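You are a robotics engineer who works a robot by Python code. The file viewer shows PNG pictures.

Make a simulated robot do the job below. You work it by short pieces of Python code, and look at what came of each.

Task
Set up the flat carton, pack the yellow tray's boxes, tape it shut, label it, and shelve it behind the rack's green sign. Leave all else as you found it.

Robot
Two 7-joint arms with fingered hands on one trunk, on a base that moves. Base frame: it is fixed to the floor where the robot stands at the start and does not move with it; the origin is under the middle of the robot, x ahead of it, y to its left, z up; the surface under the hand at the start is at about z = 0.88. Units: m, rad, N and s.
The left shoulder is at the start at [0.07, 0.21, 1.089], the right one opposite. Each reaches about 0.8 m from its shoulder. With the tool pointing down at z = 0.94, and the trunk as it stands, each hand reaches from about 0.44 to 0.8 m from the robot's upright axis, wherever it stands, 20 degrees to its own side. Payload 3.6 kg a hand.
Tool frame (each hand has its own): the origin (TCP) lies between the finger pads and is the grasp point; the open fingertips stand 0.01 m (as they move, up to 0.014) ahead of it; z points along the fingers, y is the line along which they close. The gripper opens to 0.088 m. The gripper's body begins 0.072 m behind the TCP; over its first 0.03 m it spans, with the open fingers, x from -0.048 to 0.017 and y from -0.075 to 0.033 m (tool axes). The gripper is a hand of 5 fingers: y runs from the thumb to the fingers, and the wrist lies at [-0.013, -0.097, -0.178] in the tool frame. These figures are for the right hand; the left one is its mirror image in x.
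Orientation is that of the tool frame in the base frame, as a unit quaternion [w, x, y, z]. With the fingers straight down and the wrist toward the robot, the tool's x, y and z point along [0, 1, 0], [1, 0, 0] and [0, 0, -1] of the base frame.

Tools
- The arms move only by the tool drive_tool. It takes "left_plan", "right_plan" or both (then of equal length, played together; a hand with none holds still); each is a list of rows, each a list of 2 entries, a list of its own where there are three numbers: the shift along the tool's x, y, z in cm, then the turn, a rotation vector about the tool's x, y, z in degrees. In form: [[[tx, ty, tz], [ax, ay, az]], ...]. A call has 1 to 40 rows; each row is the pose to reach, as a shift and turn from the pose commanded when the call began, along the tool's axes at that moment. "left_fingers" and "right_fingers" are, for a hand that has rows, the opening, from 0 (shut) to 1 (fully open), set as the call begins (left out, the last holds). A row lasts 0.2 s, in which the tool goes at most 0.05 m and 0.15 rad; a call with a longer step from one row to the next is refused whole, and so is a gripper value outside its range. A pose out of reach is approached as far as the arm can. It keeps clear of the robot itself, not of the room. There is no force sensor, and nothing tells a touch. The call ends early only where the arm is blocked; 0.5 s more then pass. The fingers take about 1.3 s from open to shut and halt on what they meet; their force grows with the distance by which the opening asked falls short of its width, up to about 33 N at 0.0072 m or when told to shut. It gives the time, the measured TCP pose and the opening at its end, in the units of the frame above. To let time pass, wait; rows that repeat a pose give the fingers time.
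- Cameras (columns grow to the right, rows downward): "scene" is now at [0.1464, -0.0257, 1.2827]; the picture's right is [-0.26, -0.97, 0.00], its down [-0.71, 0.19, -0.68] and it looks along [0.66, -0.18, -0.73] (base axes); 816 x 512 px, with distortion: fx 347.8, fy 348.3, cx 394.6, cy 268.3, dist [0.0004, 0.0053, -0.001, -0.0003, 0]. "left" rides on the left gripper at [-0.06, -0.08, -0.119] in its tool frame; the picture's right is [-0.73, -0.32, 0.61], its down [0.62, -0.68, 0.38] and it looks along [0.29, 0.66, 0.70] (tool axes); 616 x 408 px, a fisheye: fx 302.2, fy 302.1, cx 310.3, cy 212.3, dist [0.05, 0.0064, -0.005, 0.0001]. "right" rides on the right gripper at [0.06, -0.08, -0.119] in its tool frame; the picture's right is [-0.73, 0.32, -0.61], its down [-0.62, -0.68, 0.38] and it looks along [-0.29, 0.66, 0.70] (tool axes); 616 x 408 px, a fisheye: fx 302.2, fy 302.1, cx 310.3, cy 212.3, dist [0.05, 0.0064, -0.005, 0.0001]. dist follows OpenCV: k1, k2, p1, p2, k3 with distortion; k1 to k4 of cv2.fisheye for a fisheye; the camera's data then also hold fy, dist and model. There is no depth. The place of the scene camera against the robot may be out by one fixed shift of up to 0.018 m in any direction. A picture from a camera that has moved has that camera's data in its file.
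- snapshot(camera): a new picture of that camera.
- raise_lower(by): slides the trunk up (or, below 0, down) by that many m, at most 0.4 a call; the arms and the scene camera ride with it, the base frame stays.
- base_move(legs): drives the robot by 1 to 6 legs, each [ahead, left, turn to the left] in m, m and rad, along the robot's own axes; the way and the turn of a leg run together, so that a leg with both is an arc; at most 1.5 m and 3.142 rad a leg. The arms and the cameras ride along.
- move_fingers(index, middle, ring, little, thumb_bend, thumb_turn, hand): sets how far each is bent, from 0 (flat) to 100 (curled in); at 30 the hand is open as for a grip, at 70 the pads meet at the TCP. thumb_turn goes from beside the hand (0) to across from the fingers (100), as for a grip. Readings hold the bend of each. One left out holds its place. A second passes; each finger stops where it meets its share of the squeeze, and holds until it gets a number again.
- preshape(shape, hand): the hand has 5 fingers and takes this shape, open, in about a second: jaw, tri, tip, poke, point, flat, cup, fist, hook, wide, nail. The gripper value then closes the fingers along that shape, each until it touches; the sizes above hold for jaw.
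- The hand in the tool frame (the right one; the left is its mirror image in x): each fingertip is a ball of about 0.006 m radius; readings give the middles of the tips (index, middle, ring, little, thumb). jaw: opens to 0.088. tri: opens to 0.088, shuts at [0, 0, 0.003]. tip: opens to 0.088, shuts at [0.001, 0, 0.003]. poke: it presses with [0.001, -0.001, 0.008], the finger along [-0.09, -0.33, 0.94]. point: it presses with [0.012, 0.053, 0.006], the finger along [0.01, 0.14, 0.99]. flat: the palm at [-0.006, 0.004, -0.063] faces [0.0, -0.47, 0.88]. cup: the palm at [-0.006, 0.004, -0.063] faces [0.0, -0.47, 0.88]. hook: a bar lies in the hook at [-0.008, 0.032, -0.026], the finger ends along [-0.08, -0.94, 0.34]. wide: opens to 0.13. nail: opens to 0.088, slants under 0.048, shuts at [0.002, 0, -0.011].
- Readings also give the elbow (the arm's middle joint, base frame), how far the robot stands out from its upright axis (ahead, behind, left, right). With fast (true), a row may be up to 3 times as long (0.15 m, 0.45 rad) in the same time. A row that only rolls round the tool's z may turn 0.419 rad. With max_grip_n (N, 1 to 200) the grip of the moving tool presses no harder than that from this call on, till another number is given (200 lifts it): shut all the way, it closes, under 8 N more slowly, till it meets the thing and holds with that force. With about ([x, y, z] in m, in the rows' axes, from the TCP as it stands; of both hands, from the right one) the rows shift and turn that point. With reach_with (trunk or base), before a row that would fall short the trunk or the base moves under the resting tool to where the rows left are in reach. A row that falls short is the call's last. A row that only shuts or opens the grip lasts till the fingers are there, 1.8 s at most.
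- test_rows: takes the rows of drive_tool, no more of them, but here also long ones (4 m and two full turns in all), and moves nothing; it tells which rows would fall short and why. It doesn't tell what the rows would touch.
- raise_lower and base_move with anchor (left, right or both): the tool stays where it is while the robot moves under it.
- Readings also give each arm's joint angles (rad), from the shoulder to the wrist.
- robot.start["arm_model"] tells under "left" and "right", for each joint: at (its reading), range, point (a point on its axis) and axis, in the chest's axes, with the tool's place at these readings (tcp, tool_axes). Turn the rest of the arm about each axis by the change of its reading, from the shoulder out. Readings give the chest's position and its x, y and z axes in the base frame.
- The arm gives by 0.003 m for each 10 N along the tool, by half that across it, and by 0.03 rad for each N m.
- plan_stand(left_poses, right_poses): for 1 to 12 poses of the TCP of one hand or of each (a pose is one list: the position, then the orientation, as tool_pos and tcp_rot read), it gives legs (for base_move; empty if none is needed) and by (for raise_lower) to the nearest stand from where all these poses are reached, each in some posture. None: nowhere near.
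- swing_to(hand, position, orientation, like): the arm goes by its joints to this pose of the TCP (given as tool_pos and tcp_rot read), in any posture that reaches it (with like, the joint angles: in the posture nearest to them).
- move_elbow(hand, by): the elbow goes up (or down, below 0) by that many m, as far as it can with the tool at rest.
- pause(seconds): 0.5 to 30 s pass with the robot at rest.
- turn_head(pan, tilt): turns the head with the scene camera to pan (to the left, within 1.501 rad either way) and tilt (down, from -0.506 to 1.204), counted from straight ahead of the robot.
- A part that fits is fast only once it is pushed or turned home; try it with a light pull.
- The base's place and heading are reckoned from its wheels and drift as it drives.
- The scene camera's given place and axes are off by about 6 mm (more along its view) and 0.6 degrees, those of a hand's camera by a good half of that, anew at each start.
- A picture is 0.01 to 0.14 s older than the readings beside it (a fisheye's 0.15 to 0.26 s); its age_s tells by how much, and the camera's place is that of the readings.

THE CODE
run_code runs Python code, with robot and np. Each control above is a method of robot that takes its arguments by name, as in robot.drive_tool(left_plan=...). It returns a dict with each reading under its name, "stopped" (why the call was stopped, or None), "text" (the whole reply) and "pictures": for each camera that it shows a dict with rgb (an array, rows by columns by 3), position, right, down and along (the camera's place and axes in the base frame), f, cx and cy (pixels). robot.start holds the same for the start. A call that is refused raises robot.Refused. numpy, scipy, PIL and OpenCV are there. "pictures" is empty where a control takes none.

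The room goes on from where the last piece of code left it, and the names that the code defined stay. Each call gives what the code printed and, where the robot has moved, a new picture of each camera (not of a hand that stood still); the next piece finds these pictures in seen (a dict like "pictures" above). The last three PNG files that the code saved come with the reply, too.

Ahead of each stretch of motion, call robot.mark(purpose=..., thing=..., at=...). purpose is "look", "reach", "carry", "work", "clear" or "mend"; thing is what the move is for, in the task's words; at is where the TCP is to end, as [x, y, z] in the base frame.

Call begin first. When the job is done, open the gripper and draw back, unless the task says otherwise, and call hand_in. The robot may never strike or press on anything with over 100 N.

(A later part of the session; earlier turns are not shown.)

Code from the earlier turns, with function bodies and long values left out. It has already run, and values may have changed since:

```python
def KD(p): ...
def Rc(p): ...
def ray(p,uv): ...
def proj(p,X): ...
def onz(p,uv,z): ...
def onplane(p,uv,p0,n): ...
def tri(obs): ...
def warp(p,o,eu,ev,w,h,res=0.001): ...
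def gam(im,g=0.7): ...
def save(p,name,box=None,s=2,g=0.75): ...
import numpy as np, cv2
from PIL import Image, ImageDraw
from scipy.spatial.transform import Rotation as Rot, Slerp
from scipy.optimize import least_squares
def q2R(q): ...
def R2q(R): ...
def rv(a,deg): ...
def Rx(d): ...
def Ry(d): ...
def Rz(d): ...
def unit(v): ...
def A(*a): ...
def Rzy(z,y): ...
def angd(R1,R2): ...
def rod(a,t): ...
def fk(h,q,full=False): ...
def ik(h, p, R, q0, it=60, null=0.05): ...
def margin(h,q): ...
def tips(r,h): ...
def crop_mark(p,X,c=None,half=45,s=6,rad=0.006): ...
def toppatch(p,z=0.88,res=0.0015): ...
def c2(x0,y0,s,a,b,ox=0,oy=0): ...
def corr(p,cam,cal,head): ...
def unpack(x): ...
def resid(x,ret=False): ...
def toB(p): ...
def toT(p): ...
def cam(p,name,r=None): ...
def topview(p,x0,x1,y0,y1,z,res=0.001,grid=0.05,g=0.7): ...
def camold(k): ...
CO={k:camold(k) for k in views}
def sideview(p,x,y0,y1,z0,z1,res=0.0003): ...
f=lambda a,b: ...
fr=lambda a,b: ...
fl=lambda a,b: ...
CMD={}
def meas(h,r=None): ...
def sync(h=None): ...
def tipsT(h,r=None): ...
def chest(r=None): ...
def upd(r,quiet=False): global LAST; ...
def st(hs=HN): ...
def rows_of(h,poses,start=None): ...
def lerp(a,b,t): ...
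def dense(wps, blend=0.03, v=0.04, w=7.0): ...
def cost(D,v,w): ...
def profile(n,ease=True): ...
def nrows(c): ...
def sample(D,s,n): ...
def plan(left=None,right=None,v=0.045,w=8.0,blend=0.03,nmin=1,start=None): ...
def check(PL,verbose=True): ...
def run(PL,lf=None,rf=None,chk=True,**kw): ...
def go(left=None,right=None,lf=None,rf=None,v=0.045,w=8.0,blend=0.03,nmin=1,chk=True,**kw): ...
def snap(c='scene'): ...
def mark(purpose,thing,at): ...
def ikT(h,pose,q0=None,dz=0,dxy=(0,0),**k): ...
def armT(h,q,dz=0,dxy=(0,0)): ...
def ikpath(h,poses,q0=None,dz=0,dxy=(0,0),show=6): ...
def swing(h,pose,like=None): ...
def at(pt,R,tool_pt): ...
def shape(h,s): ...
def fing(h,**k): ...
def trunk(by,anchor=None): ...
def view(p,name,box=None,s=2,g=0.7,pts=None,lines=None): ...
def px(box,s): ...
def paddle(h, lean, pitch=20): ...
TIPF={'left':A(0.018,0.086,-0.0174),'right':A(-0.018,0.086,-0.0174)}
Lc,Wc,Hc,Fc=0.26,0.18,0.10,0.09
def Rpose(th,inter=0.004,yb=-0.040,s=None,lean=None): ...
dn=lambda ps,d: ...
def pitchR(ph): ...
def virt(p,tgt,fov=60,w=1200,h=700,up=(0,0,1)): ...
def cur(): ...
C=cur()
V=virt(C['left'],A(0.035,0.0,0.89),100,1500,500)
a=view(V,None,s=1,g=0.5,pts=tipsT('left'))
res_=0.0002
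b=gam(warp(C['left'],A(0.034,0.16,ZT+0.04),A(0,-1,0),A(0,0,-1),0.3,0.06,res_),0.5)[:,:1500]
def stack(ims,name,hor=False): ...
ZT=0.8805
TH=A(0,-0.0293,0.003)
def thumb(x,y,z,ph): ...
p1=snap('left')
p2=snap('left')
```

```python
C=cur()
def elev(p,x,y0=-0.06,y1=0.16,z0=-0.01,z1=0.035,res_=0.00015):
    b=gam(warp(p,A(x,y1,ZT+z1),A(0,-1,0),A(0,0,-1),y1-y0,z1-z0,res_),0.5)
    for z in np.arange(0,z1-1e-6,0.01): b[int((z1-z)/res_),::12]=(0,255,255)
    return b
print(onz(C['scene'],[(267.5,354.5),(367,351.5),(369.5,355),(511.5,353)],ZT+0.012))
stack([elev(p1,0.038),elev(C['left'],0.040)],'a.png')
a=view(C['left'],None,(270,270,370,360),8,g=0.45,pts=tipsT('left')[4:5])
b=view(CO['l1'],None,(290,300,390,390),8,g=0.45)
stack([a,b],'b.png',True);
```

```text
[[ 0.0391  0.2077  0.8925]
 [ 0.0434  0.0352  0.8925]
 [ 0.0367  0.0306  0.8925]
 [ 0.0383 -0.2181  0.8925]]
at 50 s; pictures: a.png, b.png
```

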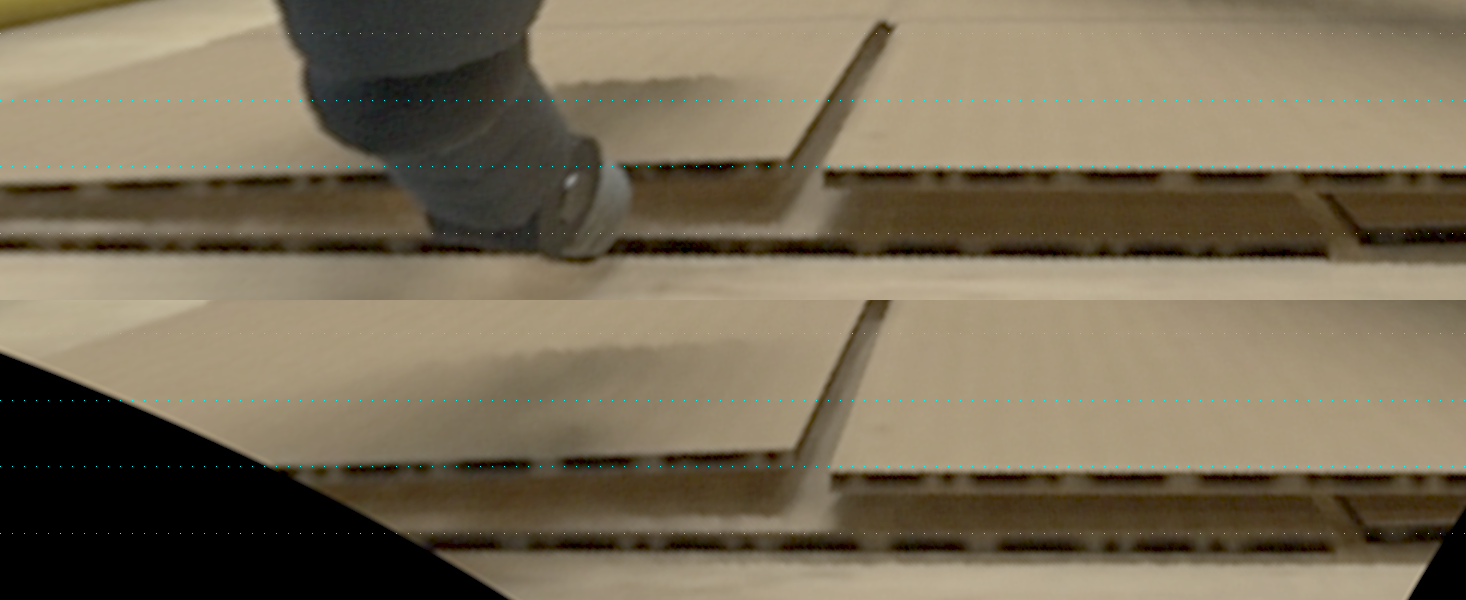

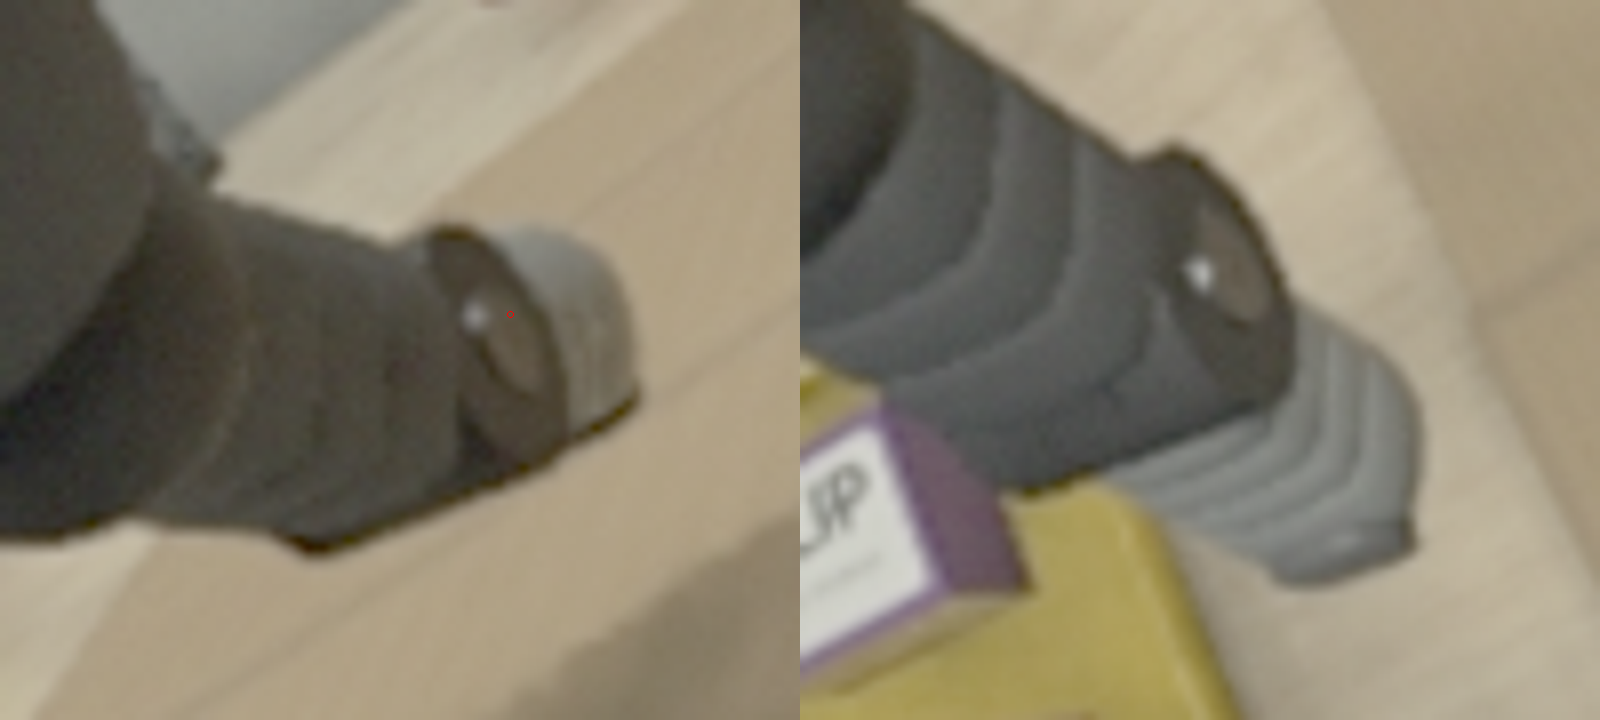

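```python
mark('mend','flat carton',thumb(0.043,0.06,0.8905,22)[0])
go(left=[thumb(0.022,0.062,0.912,28),thumb(0.024,0.06,0.8912,22),thumb(0.044,0.06,0.8912,22)],right=[dn(CMD['right'],(0,0,-0.004))],v=0.02,w=5,blend=0.006)
print(tipsT('left')[4]); p1=snap('left')
mark('work','flat carton',thumb(0.052,0.06,0.914,22)[0])
go(left=[thumb(0.046,0.06,0.902,21),thumb(0.052,0.06,0.913,20)],v=0.008,w=4,blend=0.0)
st(); print(tipsT('left')[4]); p2=snap('left')
stack([view(virt(p,A(0.04,0.04,0.9),80,1300,450),None,s=1,g=0.5) for p in(p1,p2)],'a.png');
```

```text
[0.0405 0.061  0.8898]
left p [0.0552 0.0613 0.9424] err mm [-4.   1.3  0.8] deg [ 0.1  0.5 -0.1] w 0.0446 bend [50.0, 50.0, 50.0, 50.0, 49.0, 100.0] 
   q [0.054, 0.435, -1.063, 1.791, -1.698, -1.14, 1.864] elbow [-0.288  0.32   0.979]
right p [0.2756 0.102  0.9815] err mm [1.1 2.6 5.5] deg [ 0.  -1.6  0.2] w 0.0804 bend [1.0, 0.0, 2.0, 0.0, 70.0, 0.0] 
   q [0.894, 0.105, -0.993, 0.911, 1.48, -0.489, 1.747] elbow [-0.074 -0.217  1.087]
chest [-0.3917  0.0061  1.2687] t 53.3
[0.0465 0.0612 0.9134]
at 54 s; pictures: scene, left, a.png
```

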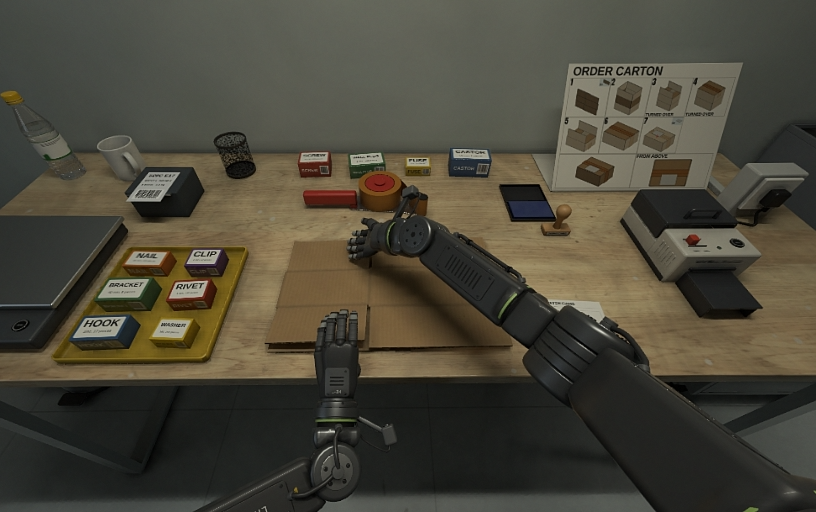

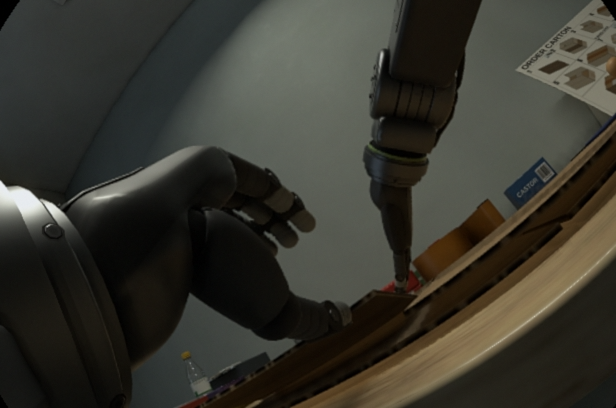

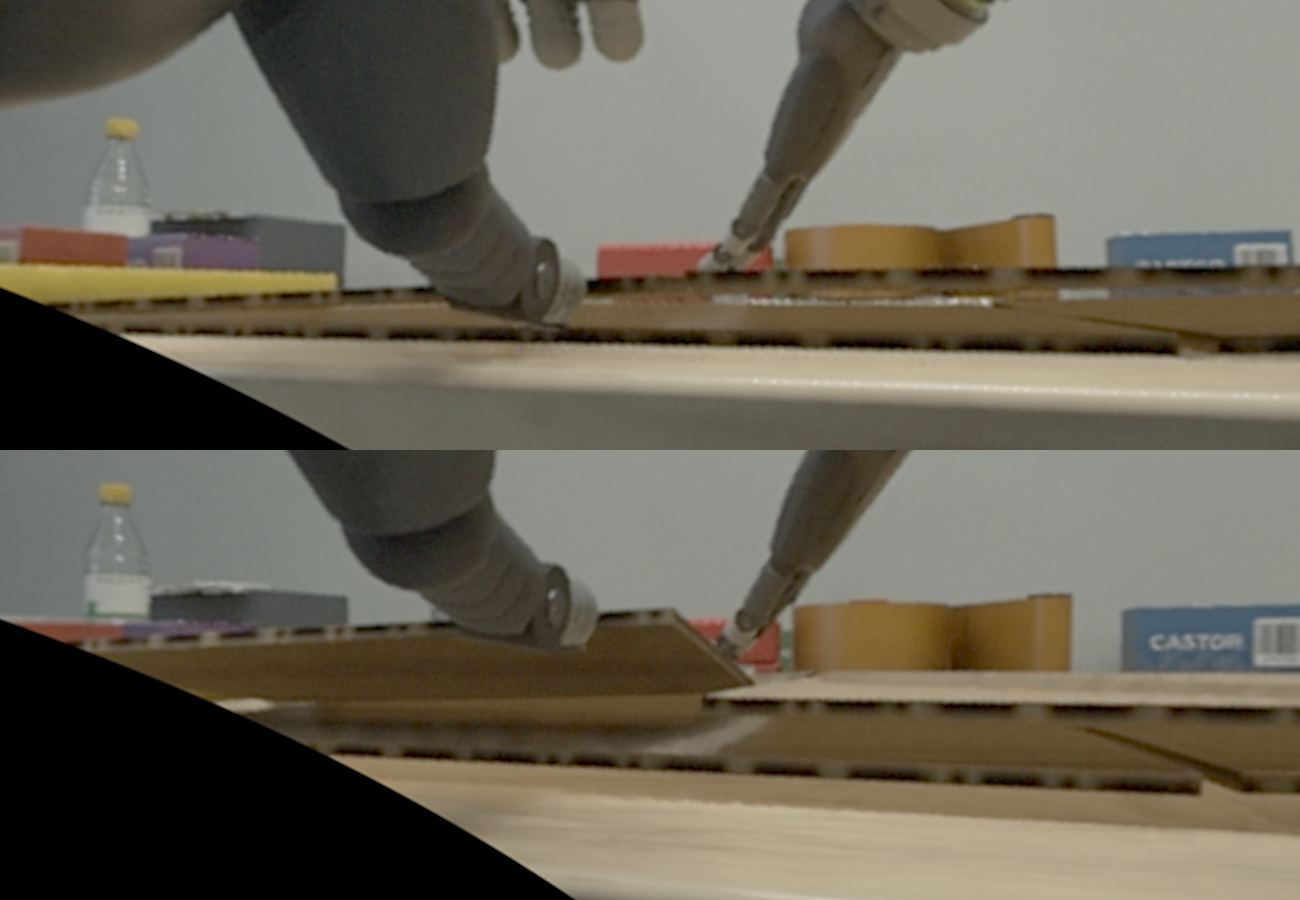

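```python
PL=plan(left=[thumb(0.056,0.06,0.925,10),thumb(0.062,0.06,0.935,2),thumb(0.072,0.06,0.934,2)],v=0.008,w=4,blend=0.003); check(PL); ikpath('left',PL['left'],show=2)
mark('work','flat carton',PL['left'][-1][0]); run(PL)
st(); print(tipsT('left')[4]); p2=snap('left')
stack([view(virt(p,A(0.04,0.04,0.92),80,1300,600),None,s=1,g=0.5) for p in(p2,)],'a.png');
```

```text
7 rows: every row is in reach
0 [-0.04  0.35 -0.91  1.74 -1.87 -1.03  1.95] err 0.0 0.0 m 0.38 el [-0.31  0.3   0.97] wr [-0.14  0.07  0.91]
3 [ 0.02  0.33 -0.95  1.61 -2.08 -1.17  2.12] err 0.0 0.0 m 0.24 el [-0.3   0.29  0.97] wr [-0.13  0.07  0.88]
6 [ 0.05  0.3  -0.92  1.53 -2.16 -1.2   2.19] err 0.0 0.0 m 0.21 el [-0.29  0.28  0.97] wr [-0.11  0.07  0.87]
left p [0.0699 0.0588 0.9623] err mm [-0.1 -1.2 -1.1] deg [-0.1 -0.  -0.4] w 0.0475 bend [50.0, 50.0, 50.0, 50.0, 47.0, 100.0] 
   q [0.073, 0.337, -0.977, 1.552, -2.112, -1.237, 2.175] elbow [-0.277  0.293  0.972]
right p [0.2754 0.1015 0.9839] err mm [0.9 2.2 7.9] deg [-0.  -1.4  0. ] w 0.0804 bend [1.0, 0.0, 2.0, 0.0, 70.0, 0.0] 
   q [0.897, 0.106, -0.998, 0.915, 1.471, -0.49, 1.765] elbow [-0.073 -0.214  1.087]
chest [-0.3907  0.005   1.2677] t 55.6
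[0.072  0.058  0.9301]
at 56 s; pictures: scene, left, a.png
```

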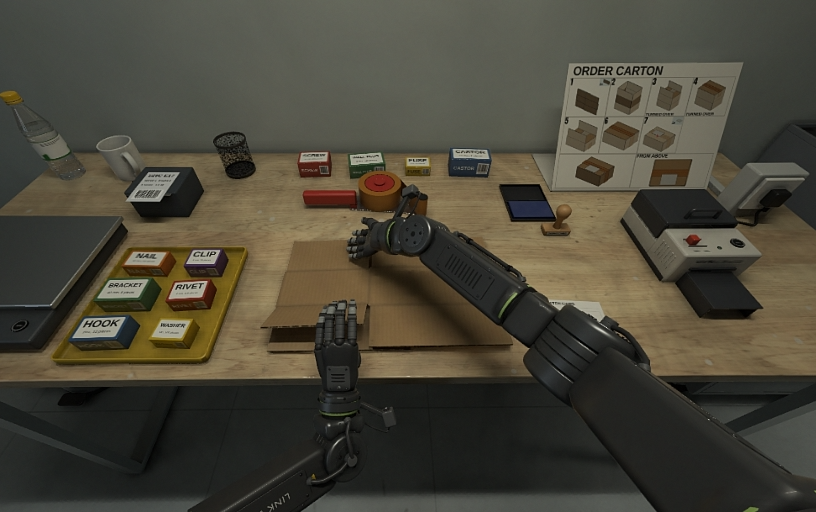

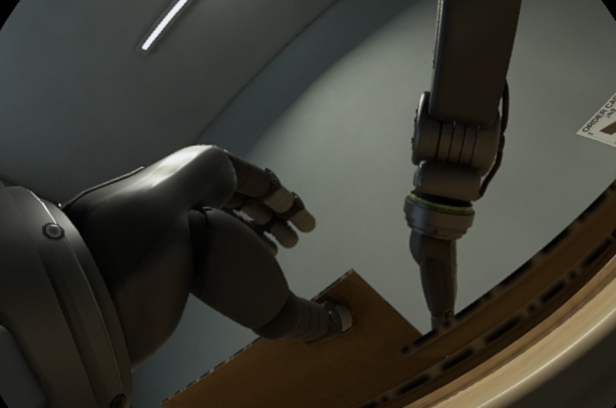

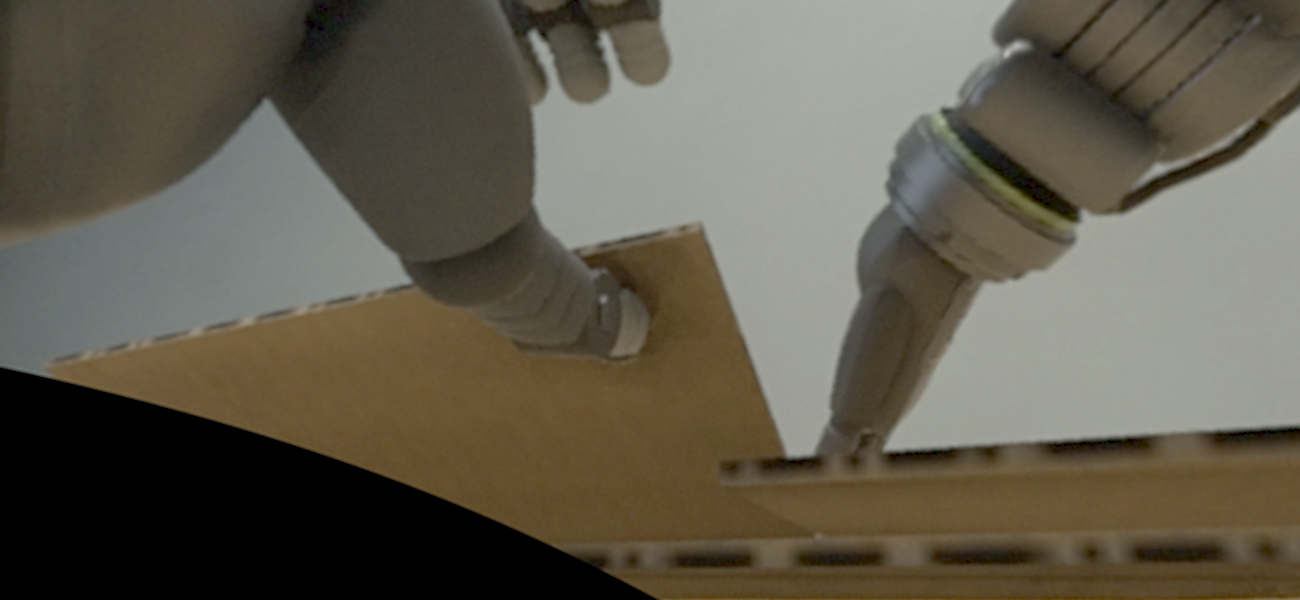

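```python
Rg=pitchR(22)
tt=A(0.094,0.095,0.9095)
PL=plan(left=[thumb(0.080,0.075,0.920,12),thumb(*tt,22)],v=0.015,w=5,blend=0.01)
G=at(tt,Rg,A(0,-0.0085,0.003))
mark('reach','flat carton',G[0]); run(PL)
a=CMD['left']
run({'left':[lerp(a,G,t) for t in (0.3,0.62,0.9,1,1)]},lf=0.0)
st(); print(tipsT('left')); p2=snap('left')
stack([view(virt(p,A(0.08,0.04,0.91),90,1300,600),None,s=1,g=0.5) for p in(p2,)],'a.png');
```

```text
left p [0.0935 0.0941 0.9188] err mm [-0.9 -0.9  0.3] deg [-0.1 -0.3 -0.4] w 0.0158 bend [70.0, 70.0, 71.0, 70.0, 55.0, 100.0] 
   q [0.009, 0.408, -0.859, 1.681, -1.78, -0.962, 2.021] elbow [-0.294  0.316  0.978]
right p [0.2747 0.1004 0.9825] err mm [0.3 1.  6.5] deg [-0.1 -1.2 -0. ] w 0.0804 bend [1.0, 1.0, 2.0, 0.0, 70.0, 0.0] 
   q [0.899, 0.106, -1.0, 0.915, 1.47, -0.494, 1.772] elbow [-0.073 -0.218  1.089]
chest [-0.391   0.0049  1.2677] t 59.0
[[0.0984 0.0888 0.9209]
 [0.0972 0.1028 0.9228]
 [0.0957 0.1169 0.922 ]
 [0.0872 0.1306 0.9294]
 [0.085  0.0941 0.8909]]
at 60 s; pictures: scene, left, a.png
```

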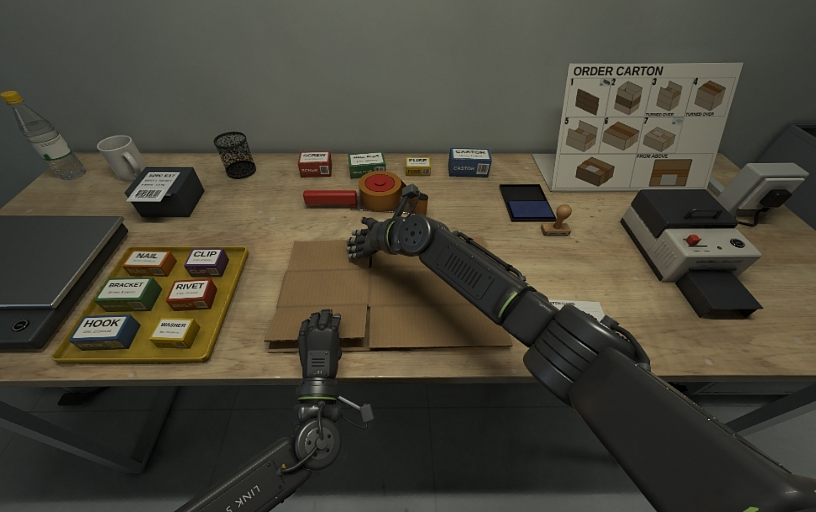

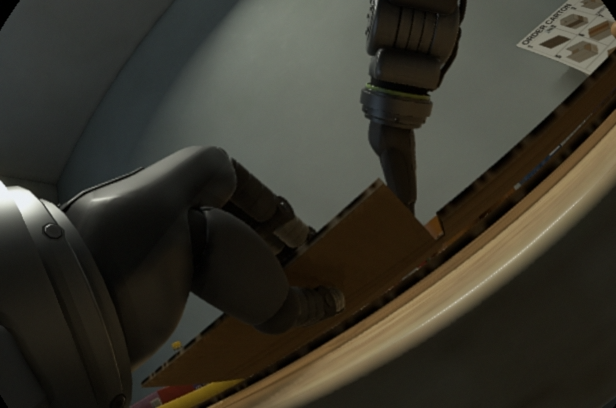

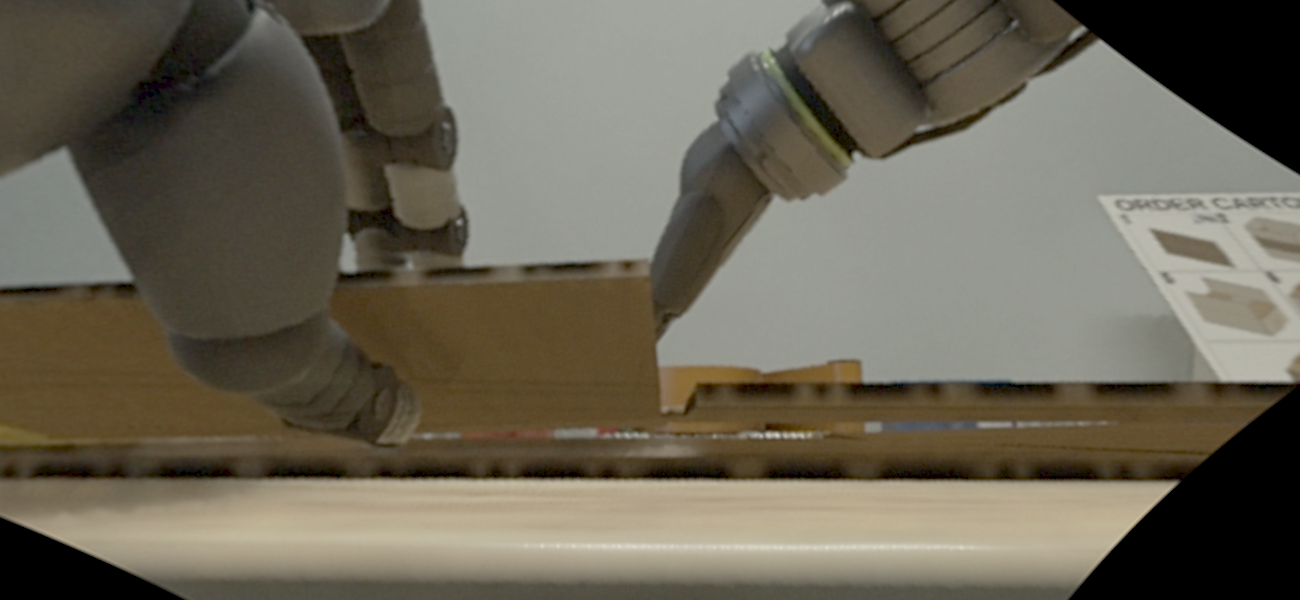

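```python
mark('reach','flat carton',G[0])
G2=dn(G,(0,0,0.003))
run({'left':[G2]},lf=0.0)
st(['left']); print(tipsT('left')); p2=snap('left')
stack([view(virt(p,A(0.08,0.04,0.91),90,1300,500),None,s=1,g=0.5) for p in(p2,)],'a.png');
```

```text
left p [0.0956 0.0956 0.9203] err mm [ 1.2  0.6 -1.2] deg [-0.  -0.3 -0.4] w 0.0 bend [72.0, 73.0, 72.0, 72.0, 60.0, 100.0] 
   q [0.007, 0.412, -0.855, 1.691, -1.775, -0.956, 2.012] elbow [-0.296  0.313  0.98 ]
chest [-0.391   0.0054  1.2677] t 60.6
[[0.0964 0.0902 0.917 ]
 [0.0969 0.1046 0.9173]
 [0.0949 0.1173 0.9186]
 [0.0864 0.1318 0.9243]
 [0.0925 0.0946 0.9086]]
at 61 s; pictures: scene, left, a.png
```

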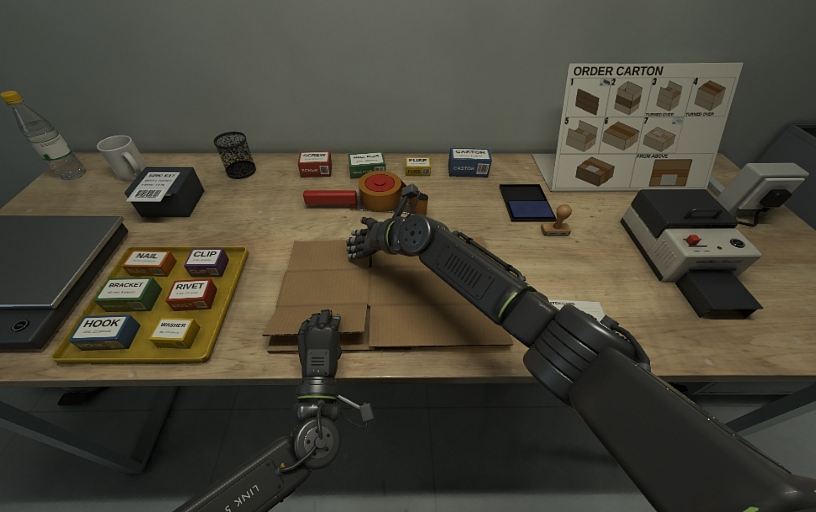

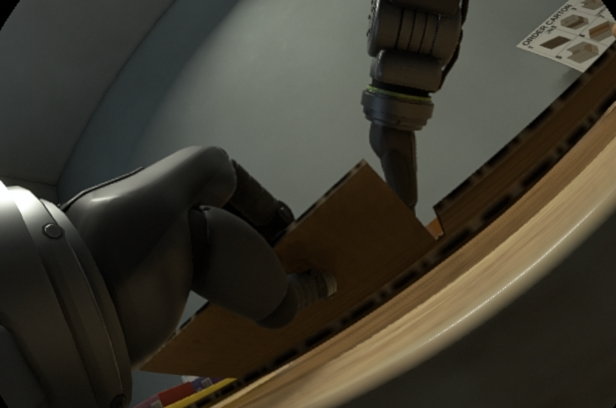

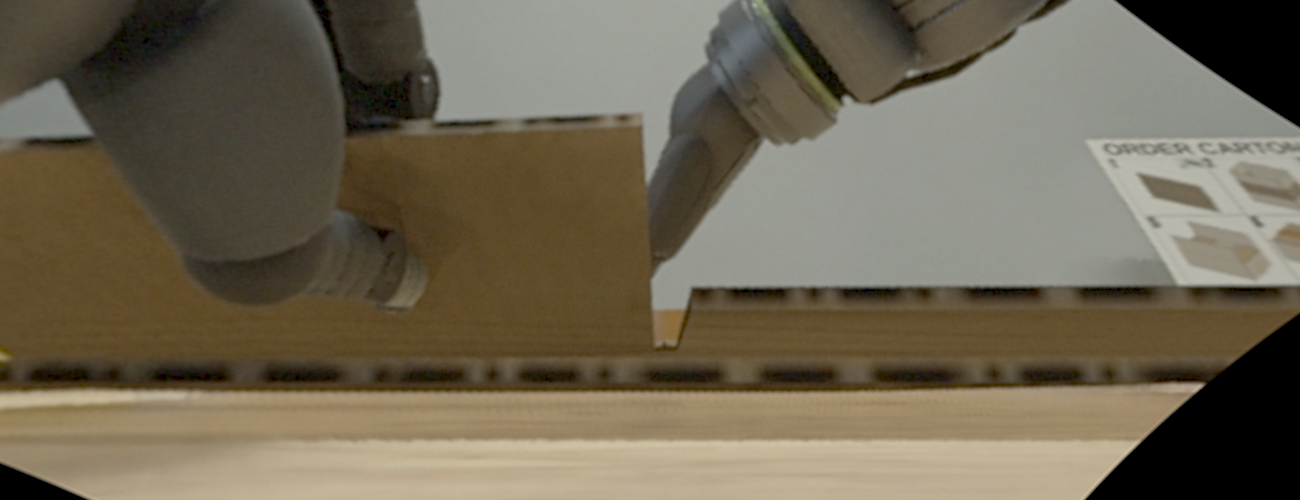

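```python
YF=0.211; XH=0.134; PIN=A(0,-0.007,0.0)
pL0=CMD['left'][0]+CMD['left'][1]@PIN; print(pL0)
def Lopen(ph,be=25):
    a=0.044; s=YF-pL0[1]
    rel=A(-a*np.cos(np.radians(be)),-s,a*np.sin(np.radians(be))+0.004)
    R=Rx(-(ph-2))
    return at(A(XH,YF,ZT+0.003)+Rx(-ph)@rel,R@pitchR(be-3),PIN)
print(Lopen(2)[0]-CMD['left'][0])
Rtop=paddle('right',30,20)
def Ropen(th,dz=0):
    t=np.radians(th); return at(A(0.18,YF-0.26-0.18*np.cos(t)+0.028,ZT+0.0115+0.18*np.sin(t)+dz),Rtop,TIPF['right'])
PL=plan(right=[dn(CMD['right'],(-0.01,-0.02,0.03)),Ropen(2,0.03),Ropen(2,0.003)],blend=0.02); check(PL)
mark('reach','flat carton',Ropen(2)[0]); run(PL)
ths=np.linspace(2,55,14)[1:]
PL={'left':[lerp(CMD['left'],Lopen(2),0.5)]+[Lopen(t) for t in ths],'right':[Ropen(2,0.002)]+[Ropen(t) for t in ths]}
check(PL); mark('work','flat carton',Lopen(55)[0]); run(PL); st(); print(tipsT('left'))
```

```text
[0.0918 0.095  0.915 ]
[ 0.0023  0.0009 -0.0049]
9 rows: every row is in reach
14 rows: every row is in reach
left p [0.0974 0.17   0.9952] err mm [ 0.7  1.9 -0.2] deg [-0.   0.  -0.2] w 0.0 bend [73.0, 73.0, 71.0, 72.0, 60.0, 100.0] 
   q [-0.133, 0.501, -0.607, 2.019, -1.419, -0.944, 2.587] elbow [-0.331  0.348  0.99 ]
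right p [ 0.1747 -0.1109  1.129 ] err mm [ 1.  -0.   1.2] deg [-0.1 -0.1 -0.1] w 0.0804 bend [1.0, 0.0, 0.0, 0.0, 70.0, 0.0] 
   q [0.906, 0.873, -0.833, 1.714, 1.773, -0.962, 2.091] elbow [-0.146 -0.429  1.152]
chest [-0.3875  0.0044  1.2673] t 67.5
[[0.0968 0.1638 0.9955]
 [0.0976 0.1731 0.9869]
 [0.0986 0.1828 0.9769]
 [0.0885 0.1952 0.9696]
 [0.0931 0.1592 0.9873]]
at 67 s; pictures: scene, right, left
```

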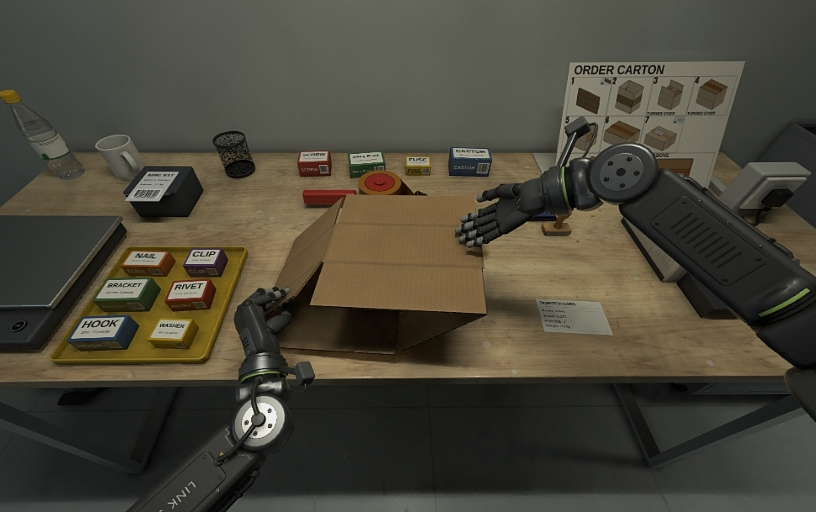

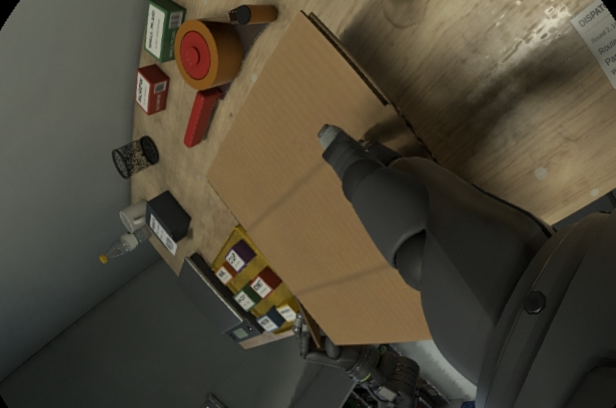

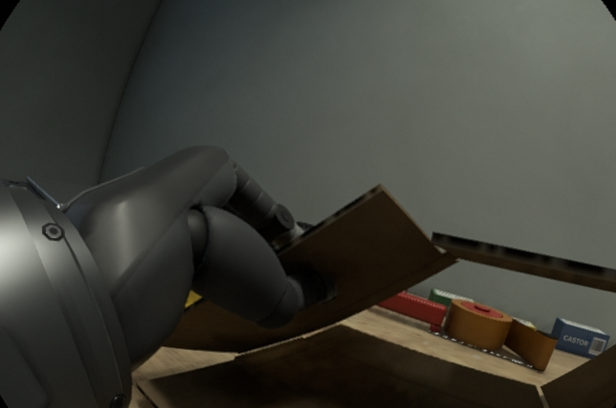

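```python
src=r'''
def carton(c,R,th=90,fb=(0,0,0,0),ft=(0,0,0,0)):
    # a along L, b along W, +c end has flaps fb, -c end ft; order: L(-b), W(+a), L(+b), W(-a); positive = folded inward
    ea=A(1,0,0); eb=A(np.cos(np.radians(th)),np.sin(np.radians(th)),0); ec=A(0,0,1)
    K=[-Lc/2*ea-Wc/2*eb,Lc/2*ea-Wc/2*eb,Lc/2*ea+Wc/2*eb,-Lc/2*ea+Wc/2*eb]; Q={}
    for i in range(4):
        p,q=K[i],K[(i+1)%4]; d=unit(q-p); n=np.cross(ec,d); hh=Hc/2 if i%2==0 else Hc/2-0.003
        Q['w%d'%i]=np.array([p-hh*ec,q-hh*ec,q+hh*ec,p+hh*ec])
        for s,f,nm in((1,fb,'b'),(-1,ft,'t')):
            a=np.radians(f[i]); e=(s*ec*np.cos(a)+n*np.sin(a))*0.09; p2,q2=p+0.003*d+s*hh*ec,q-0.003*d+s*hh*ec
            Q[nm+str(i)]=np.array([p2,q2,q2+e,p2+e])
    return {k:v@np.array(R).T+np.array(c) for k,v in Q.items()}
def wires(Q,keys=None): return [np.vstack([v,v[:1]]) for k,v in Q.items() if keys is None or k in keys or k[0] in keys]
def fitc(obs,c,R,th=90,fb=(0,0,0,0),ft=(0,0,0,0),free='all',prior=None):
    # obs: (cam,key,corner,uv)
    x0=np.r_[c,0,0,0,th,fb,ft].astype(float); sg=np.r_[[.03]*3,[8.]*3,15,[20.]*8]
    if prior: 
        for k,v in prior.items(): sg[k]=v
    mk=lambda x:(x[:3],Rot.from_rotvec(np.radians(x[3:6])).as_matrix()@R,x[6],x[7:11],x[11:15])
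    def f(x):
        Q=carton(*mk(x)); return np.r_[np.concatenate([proj(p,Q[k][i])[0]-uv for p,k,i,uv in obs]),(x-x0)/sg]
    s=least_squares(f,x0,x_scale=sg); x=s.x
    print('c',np.round(x[:3],4),'rot',np.round(x[3:6],1),'th',round(x[6],1),'fb',np.round(x[7:11]),'ft',np.round(x[11:15]),'res',np.round(f(x)[:2*len(obs)],1))
    return mk(x)
'''
open('cart.py','w').write(src); exec(src)
RLY=np.c_[A(0,-1,0),A(0,0,1),A(-1,0,0)]; print(np.linalg.det(RLY))
C=cur(); t=np.radians(55)
c0=A(0.181,YF-0.13-0.09*np.cos(t),ZT+0.002+0.09*np.sin(t))
S=C['scene']
M=fitc([(S,'b2',2,(311,305.5)),(S,'b2',3,(487,313.5)),(S,'t2',3,(478,196)),(S,'t2',2,(346,195)),(S,'b0',2,(394,353))],c0,RLY,55,(0,0,0,-25),prior={3:1.5})
Q=carton(*M); view(S,'a.png',(230,170,540,390),4.5,lines=wires(Q))
ths=np.linspace(55,103,13)[1:]
PL={'left':[Lopen(t) for t in ths],'right':[Ropen(t) for t in ths]}
check(PL); ikpath('left',PL['left'],show=3);
```

```text
1.0
c [0.1731 0.0317 0.9408] rot [-3.5  4.1 -6.6] th 40.4 fb [ 14.   0. -13. -25.] ft [  0.   0. -25.   0.] res [-0.  -0.4  0.6  0.5 -1.1  0.3  0.4 -0.6  0.   0. ]
12 rows: every row is in reach
0 [-0.29  0.21 -0.31  2.03 -1.55 -0.6   2.58] err 0.0 0.0 m 0.42 el [-0.38  0.27  0.97] wr [-0.1   0.16  0.97]
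4 [-0.35 -0.18  0.04  2.07 -1.33 -0.15  2.44] err 0.0 0.0 m 0.22 el [-0.4   0.16  0.97] wr [-0.1   0.19  0.98]
8 [-0.34 -0.17  0.13  2.08 -0.6  -0.16  2.04] err 0.0 0.0 m 0.23 el [-0.39  0.17  0.97] wr [-0.1   0.22  0.99]
11 [-0.33 -0.14  0.19  2.06 -0.25 -0.19  1.94] err 0.0 0.0 m 0.26 el [-0.39  0.18  0.97] wr [-0.1   0.24  0.98]
at 67 s; pictures: scene, a.png
```

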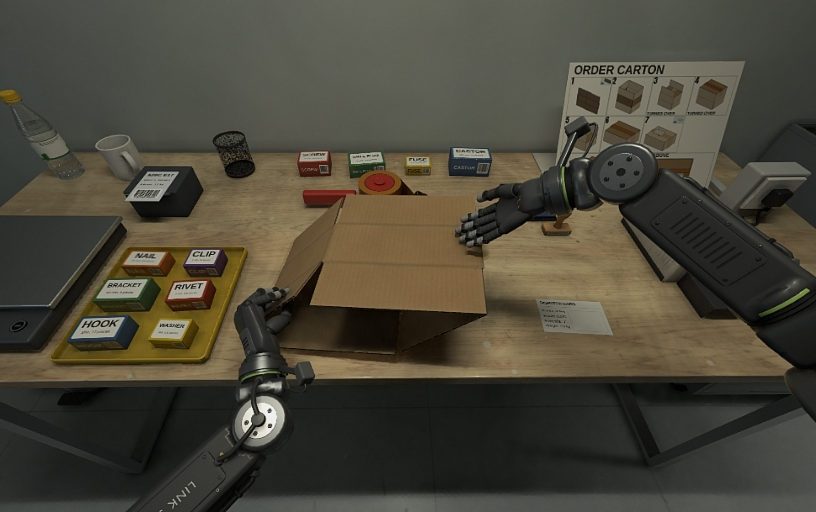

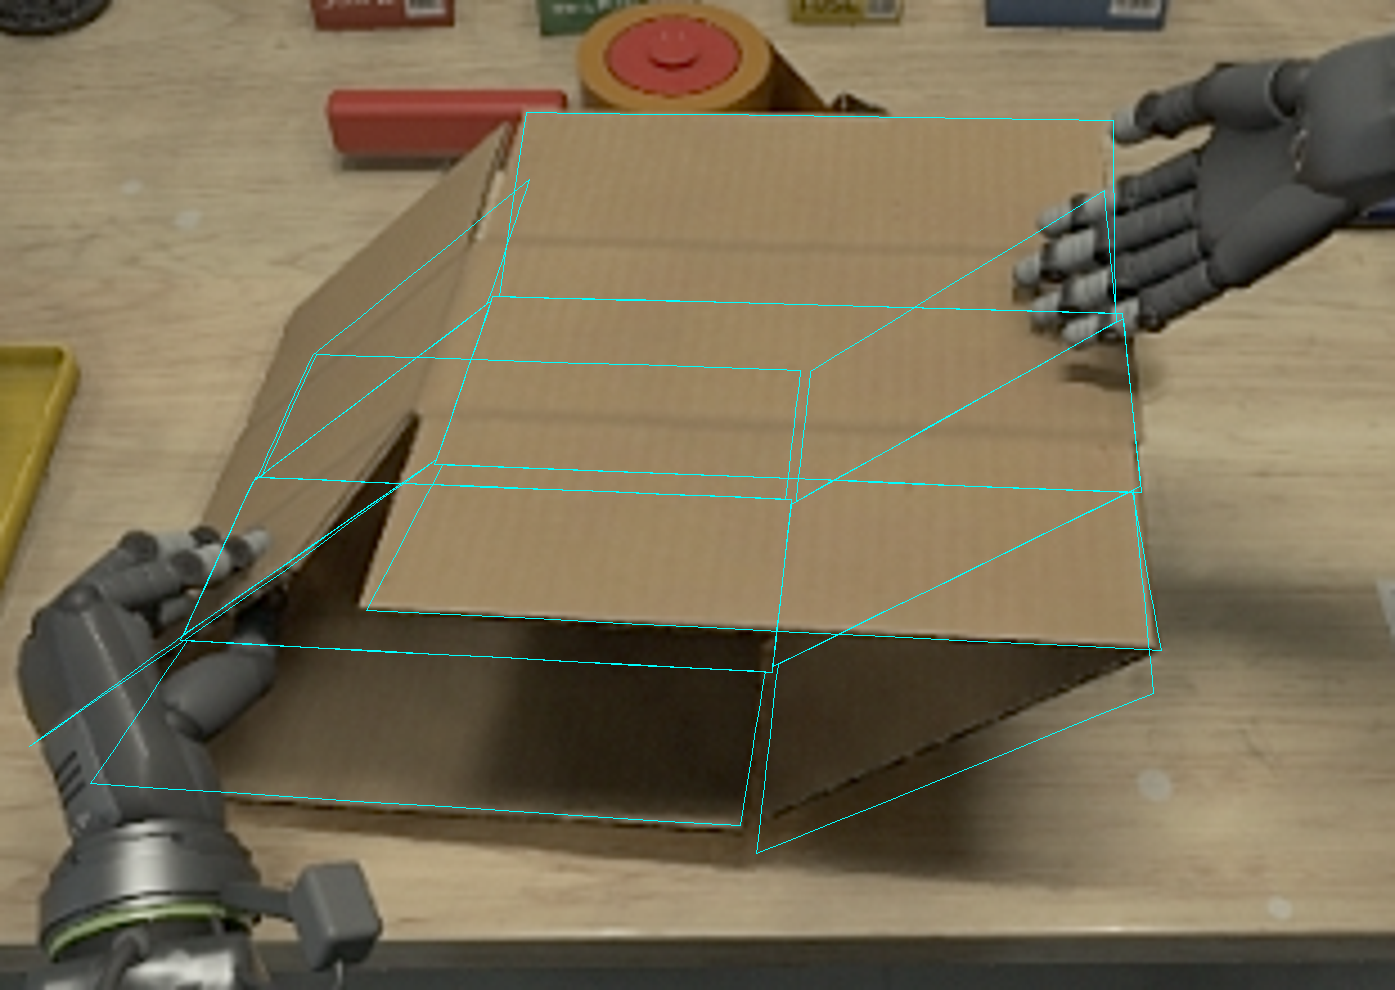

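```python
mark('work','flat carton',Lopen(103)[0]); run(PL); st(); print(tipsT('left'))
C=cur(); S=C['scene']
view(S,'a.png',(190,150,490,390),4.5);
```

```text
left p [0.0952 0.2691 0.9982] err mm [-1.6  3.7  8. ] deg [-0.2 -0.9  0.3] w 0.0 bend [73.0, 73.0, 72.0, 72.0, 60.0, 100.0] 
   q [-0.353, 0.274, -0.073, 2.073, -1.03, -0.49, 3.005] elbow [-0.395  0.299  0.98 ]
right p [0.1715 0.034  1.1605] err mm [-2.2  1.1  4.8] deg [-0.  -0.3 -0. ] w 0.0804 bend [1.0, 6.0, 3.0, 0.0, 70.0, 0.0] 
   q [1.082, 0.572, -1.005, 1.728, 1.443, -0.904, 2.503] elbow [-0.078 -0.356  1.157]
chest [-0.392   0.0055  1.2686] t 70.4
[[0.0945 0.2652 1.003 ]
 [0.0967 0.265  0.9904]
 [0.0948 0.2631 0.9748]
 [0.0864 0.2661 0.9624]
 [0.09   0.2562 1.0016]]
at 70 s; pictures: scene, right, left, a.png
```

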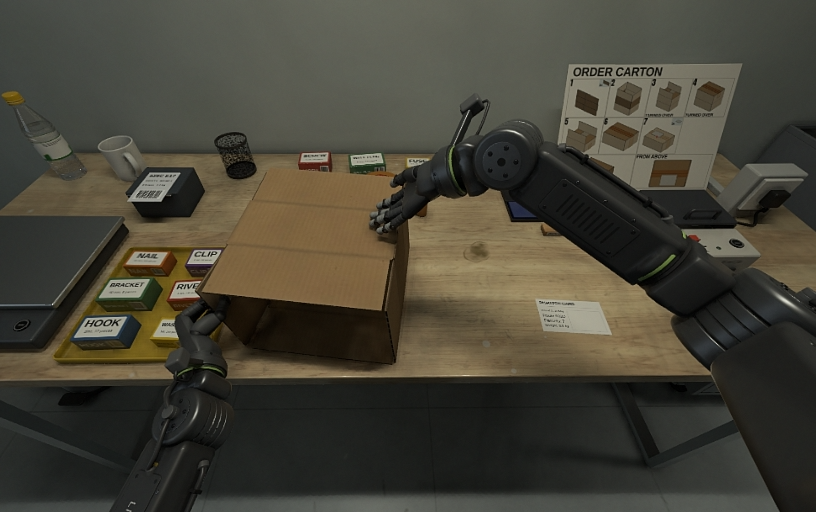

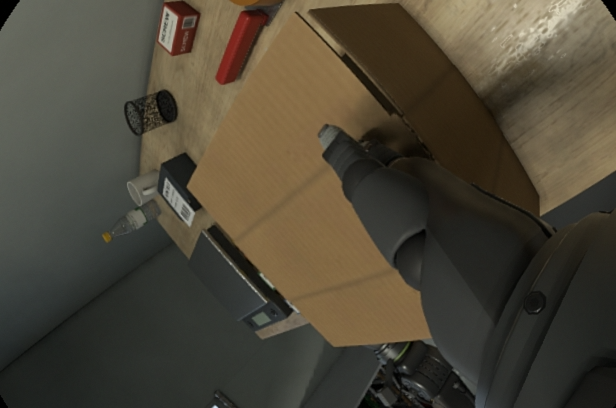

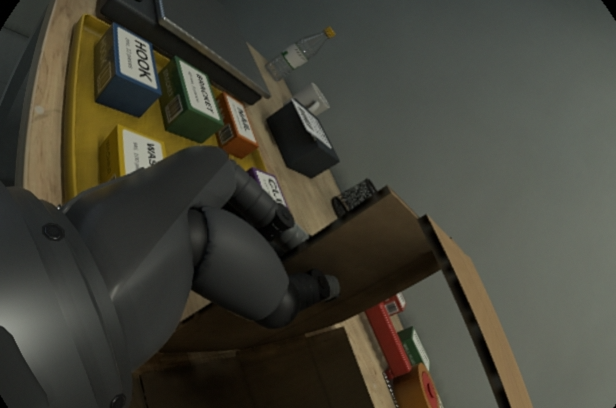

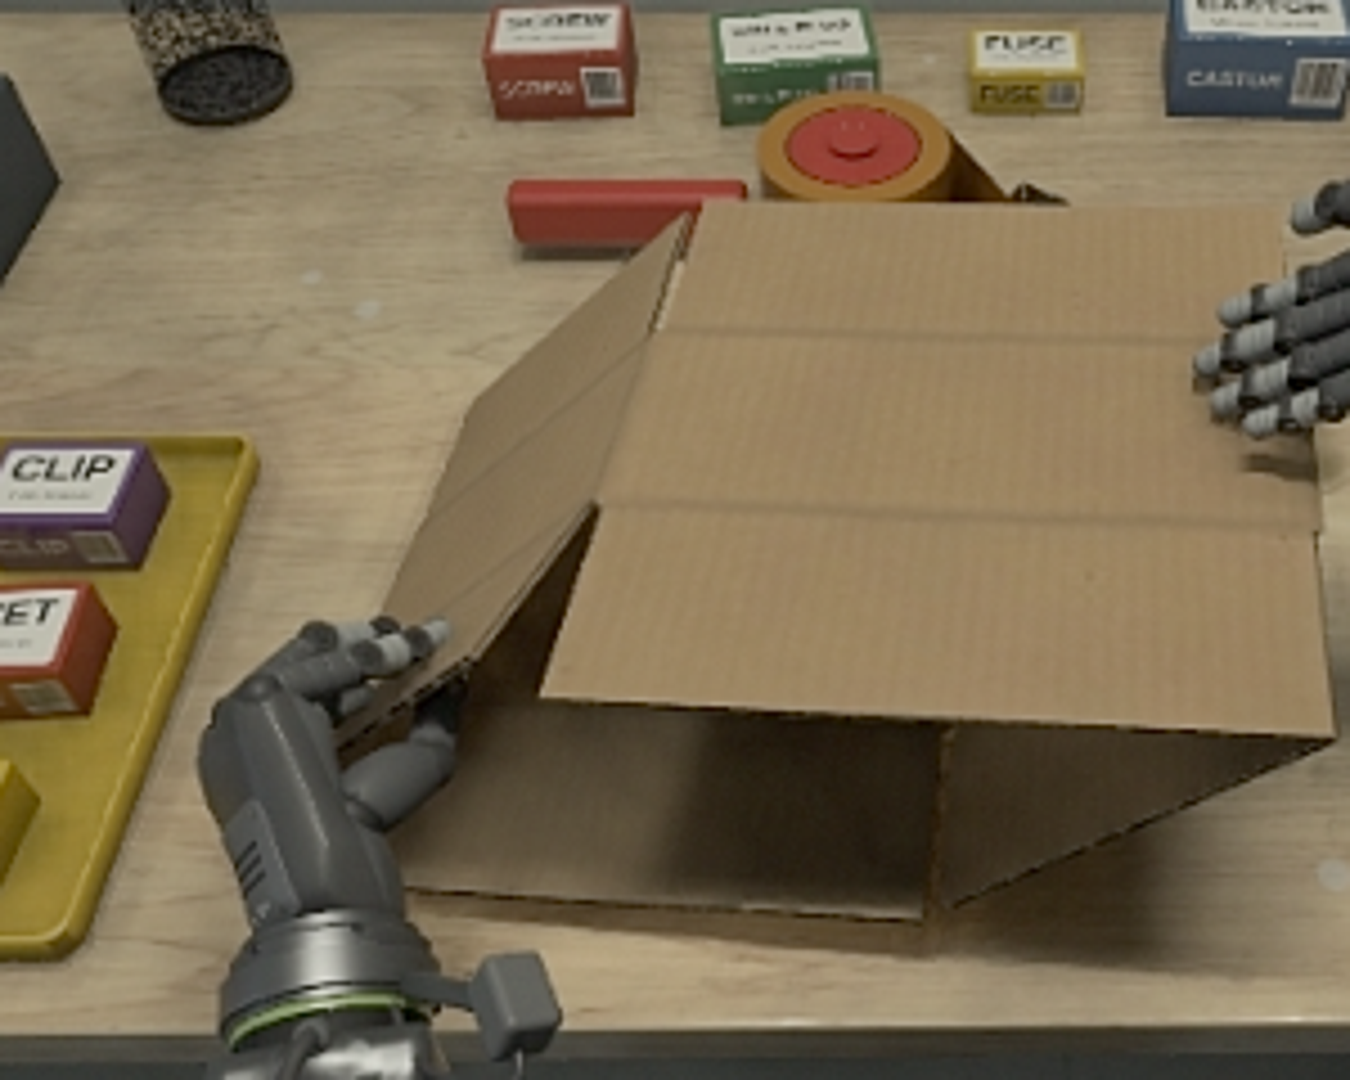

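```python
C=cur(); S=C['scene']
view(S,'a.png',(180,155,440,380),5);
```

```text
at 70 s; pictures: a.png
```

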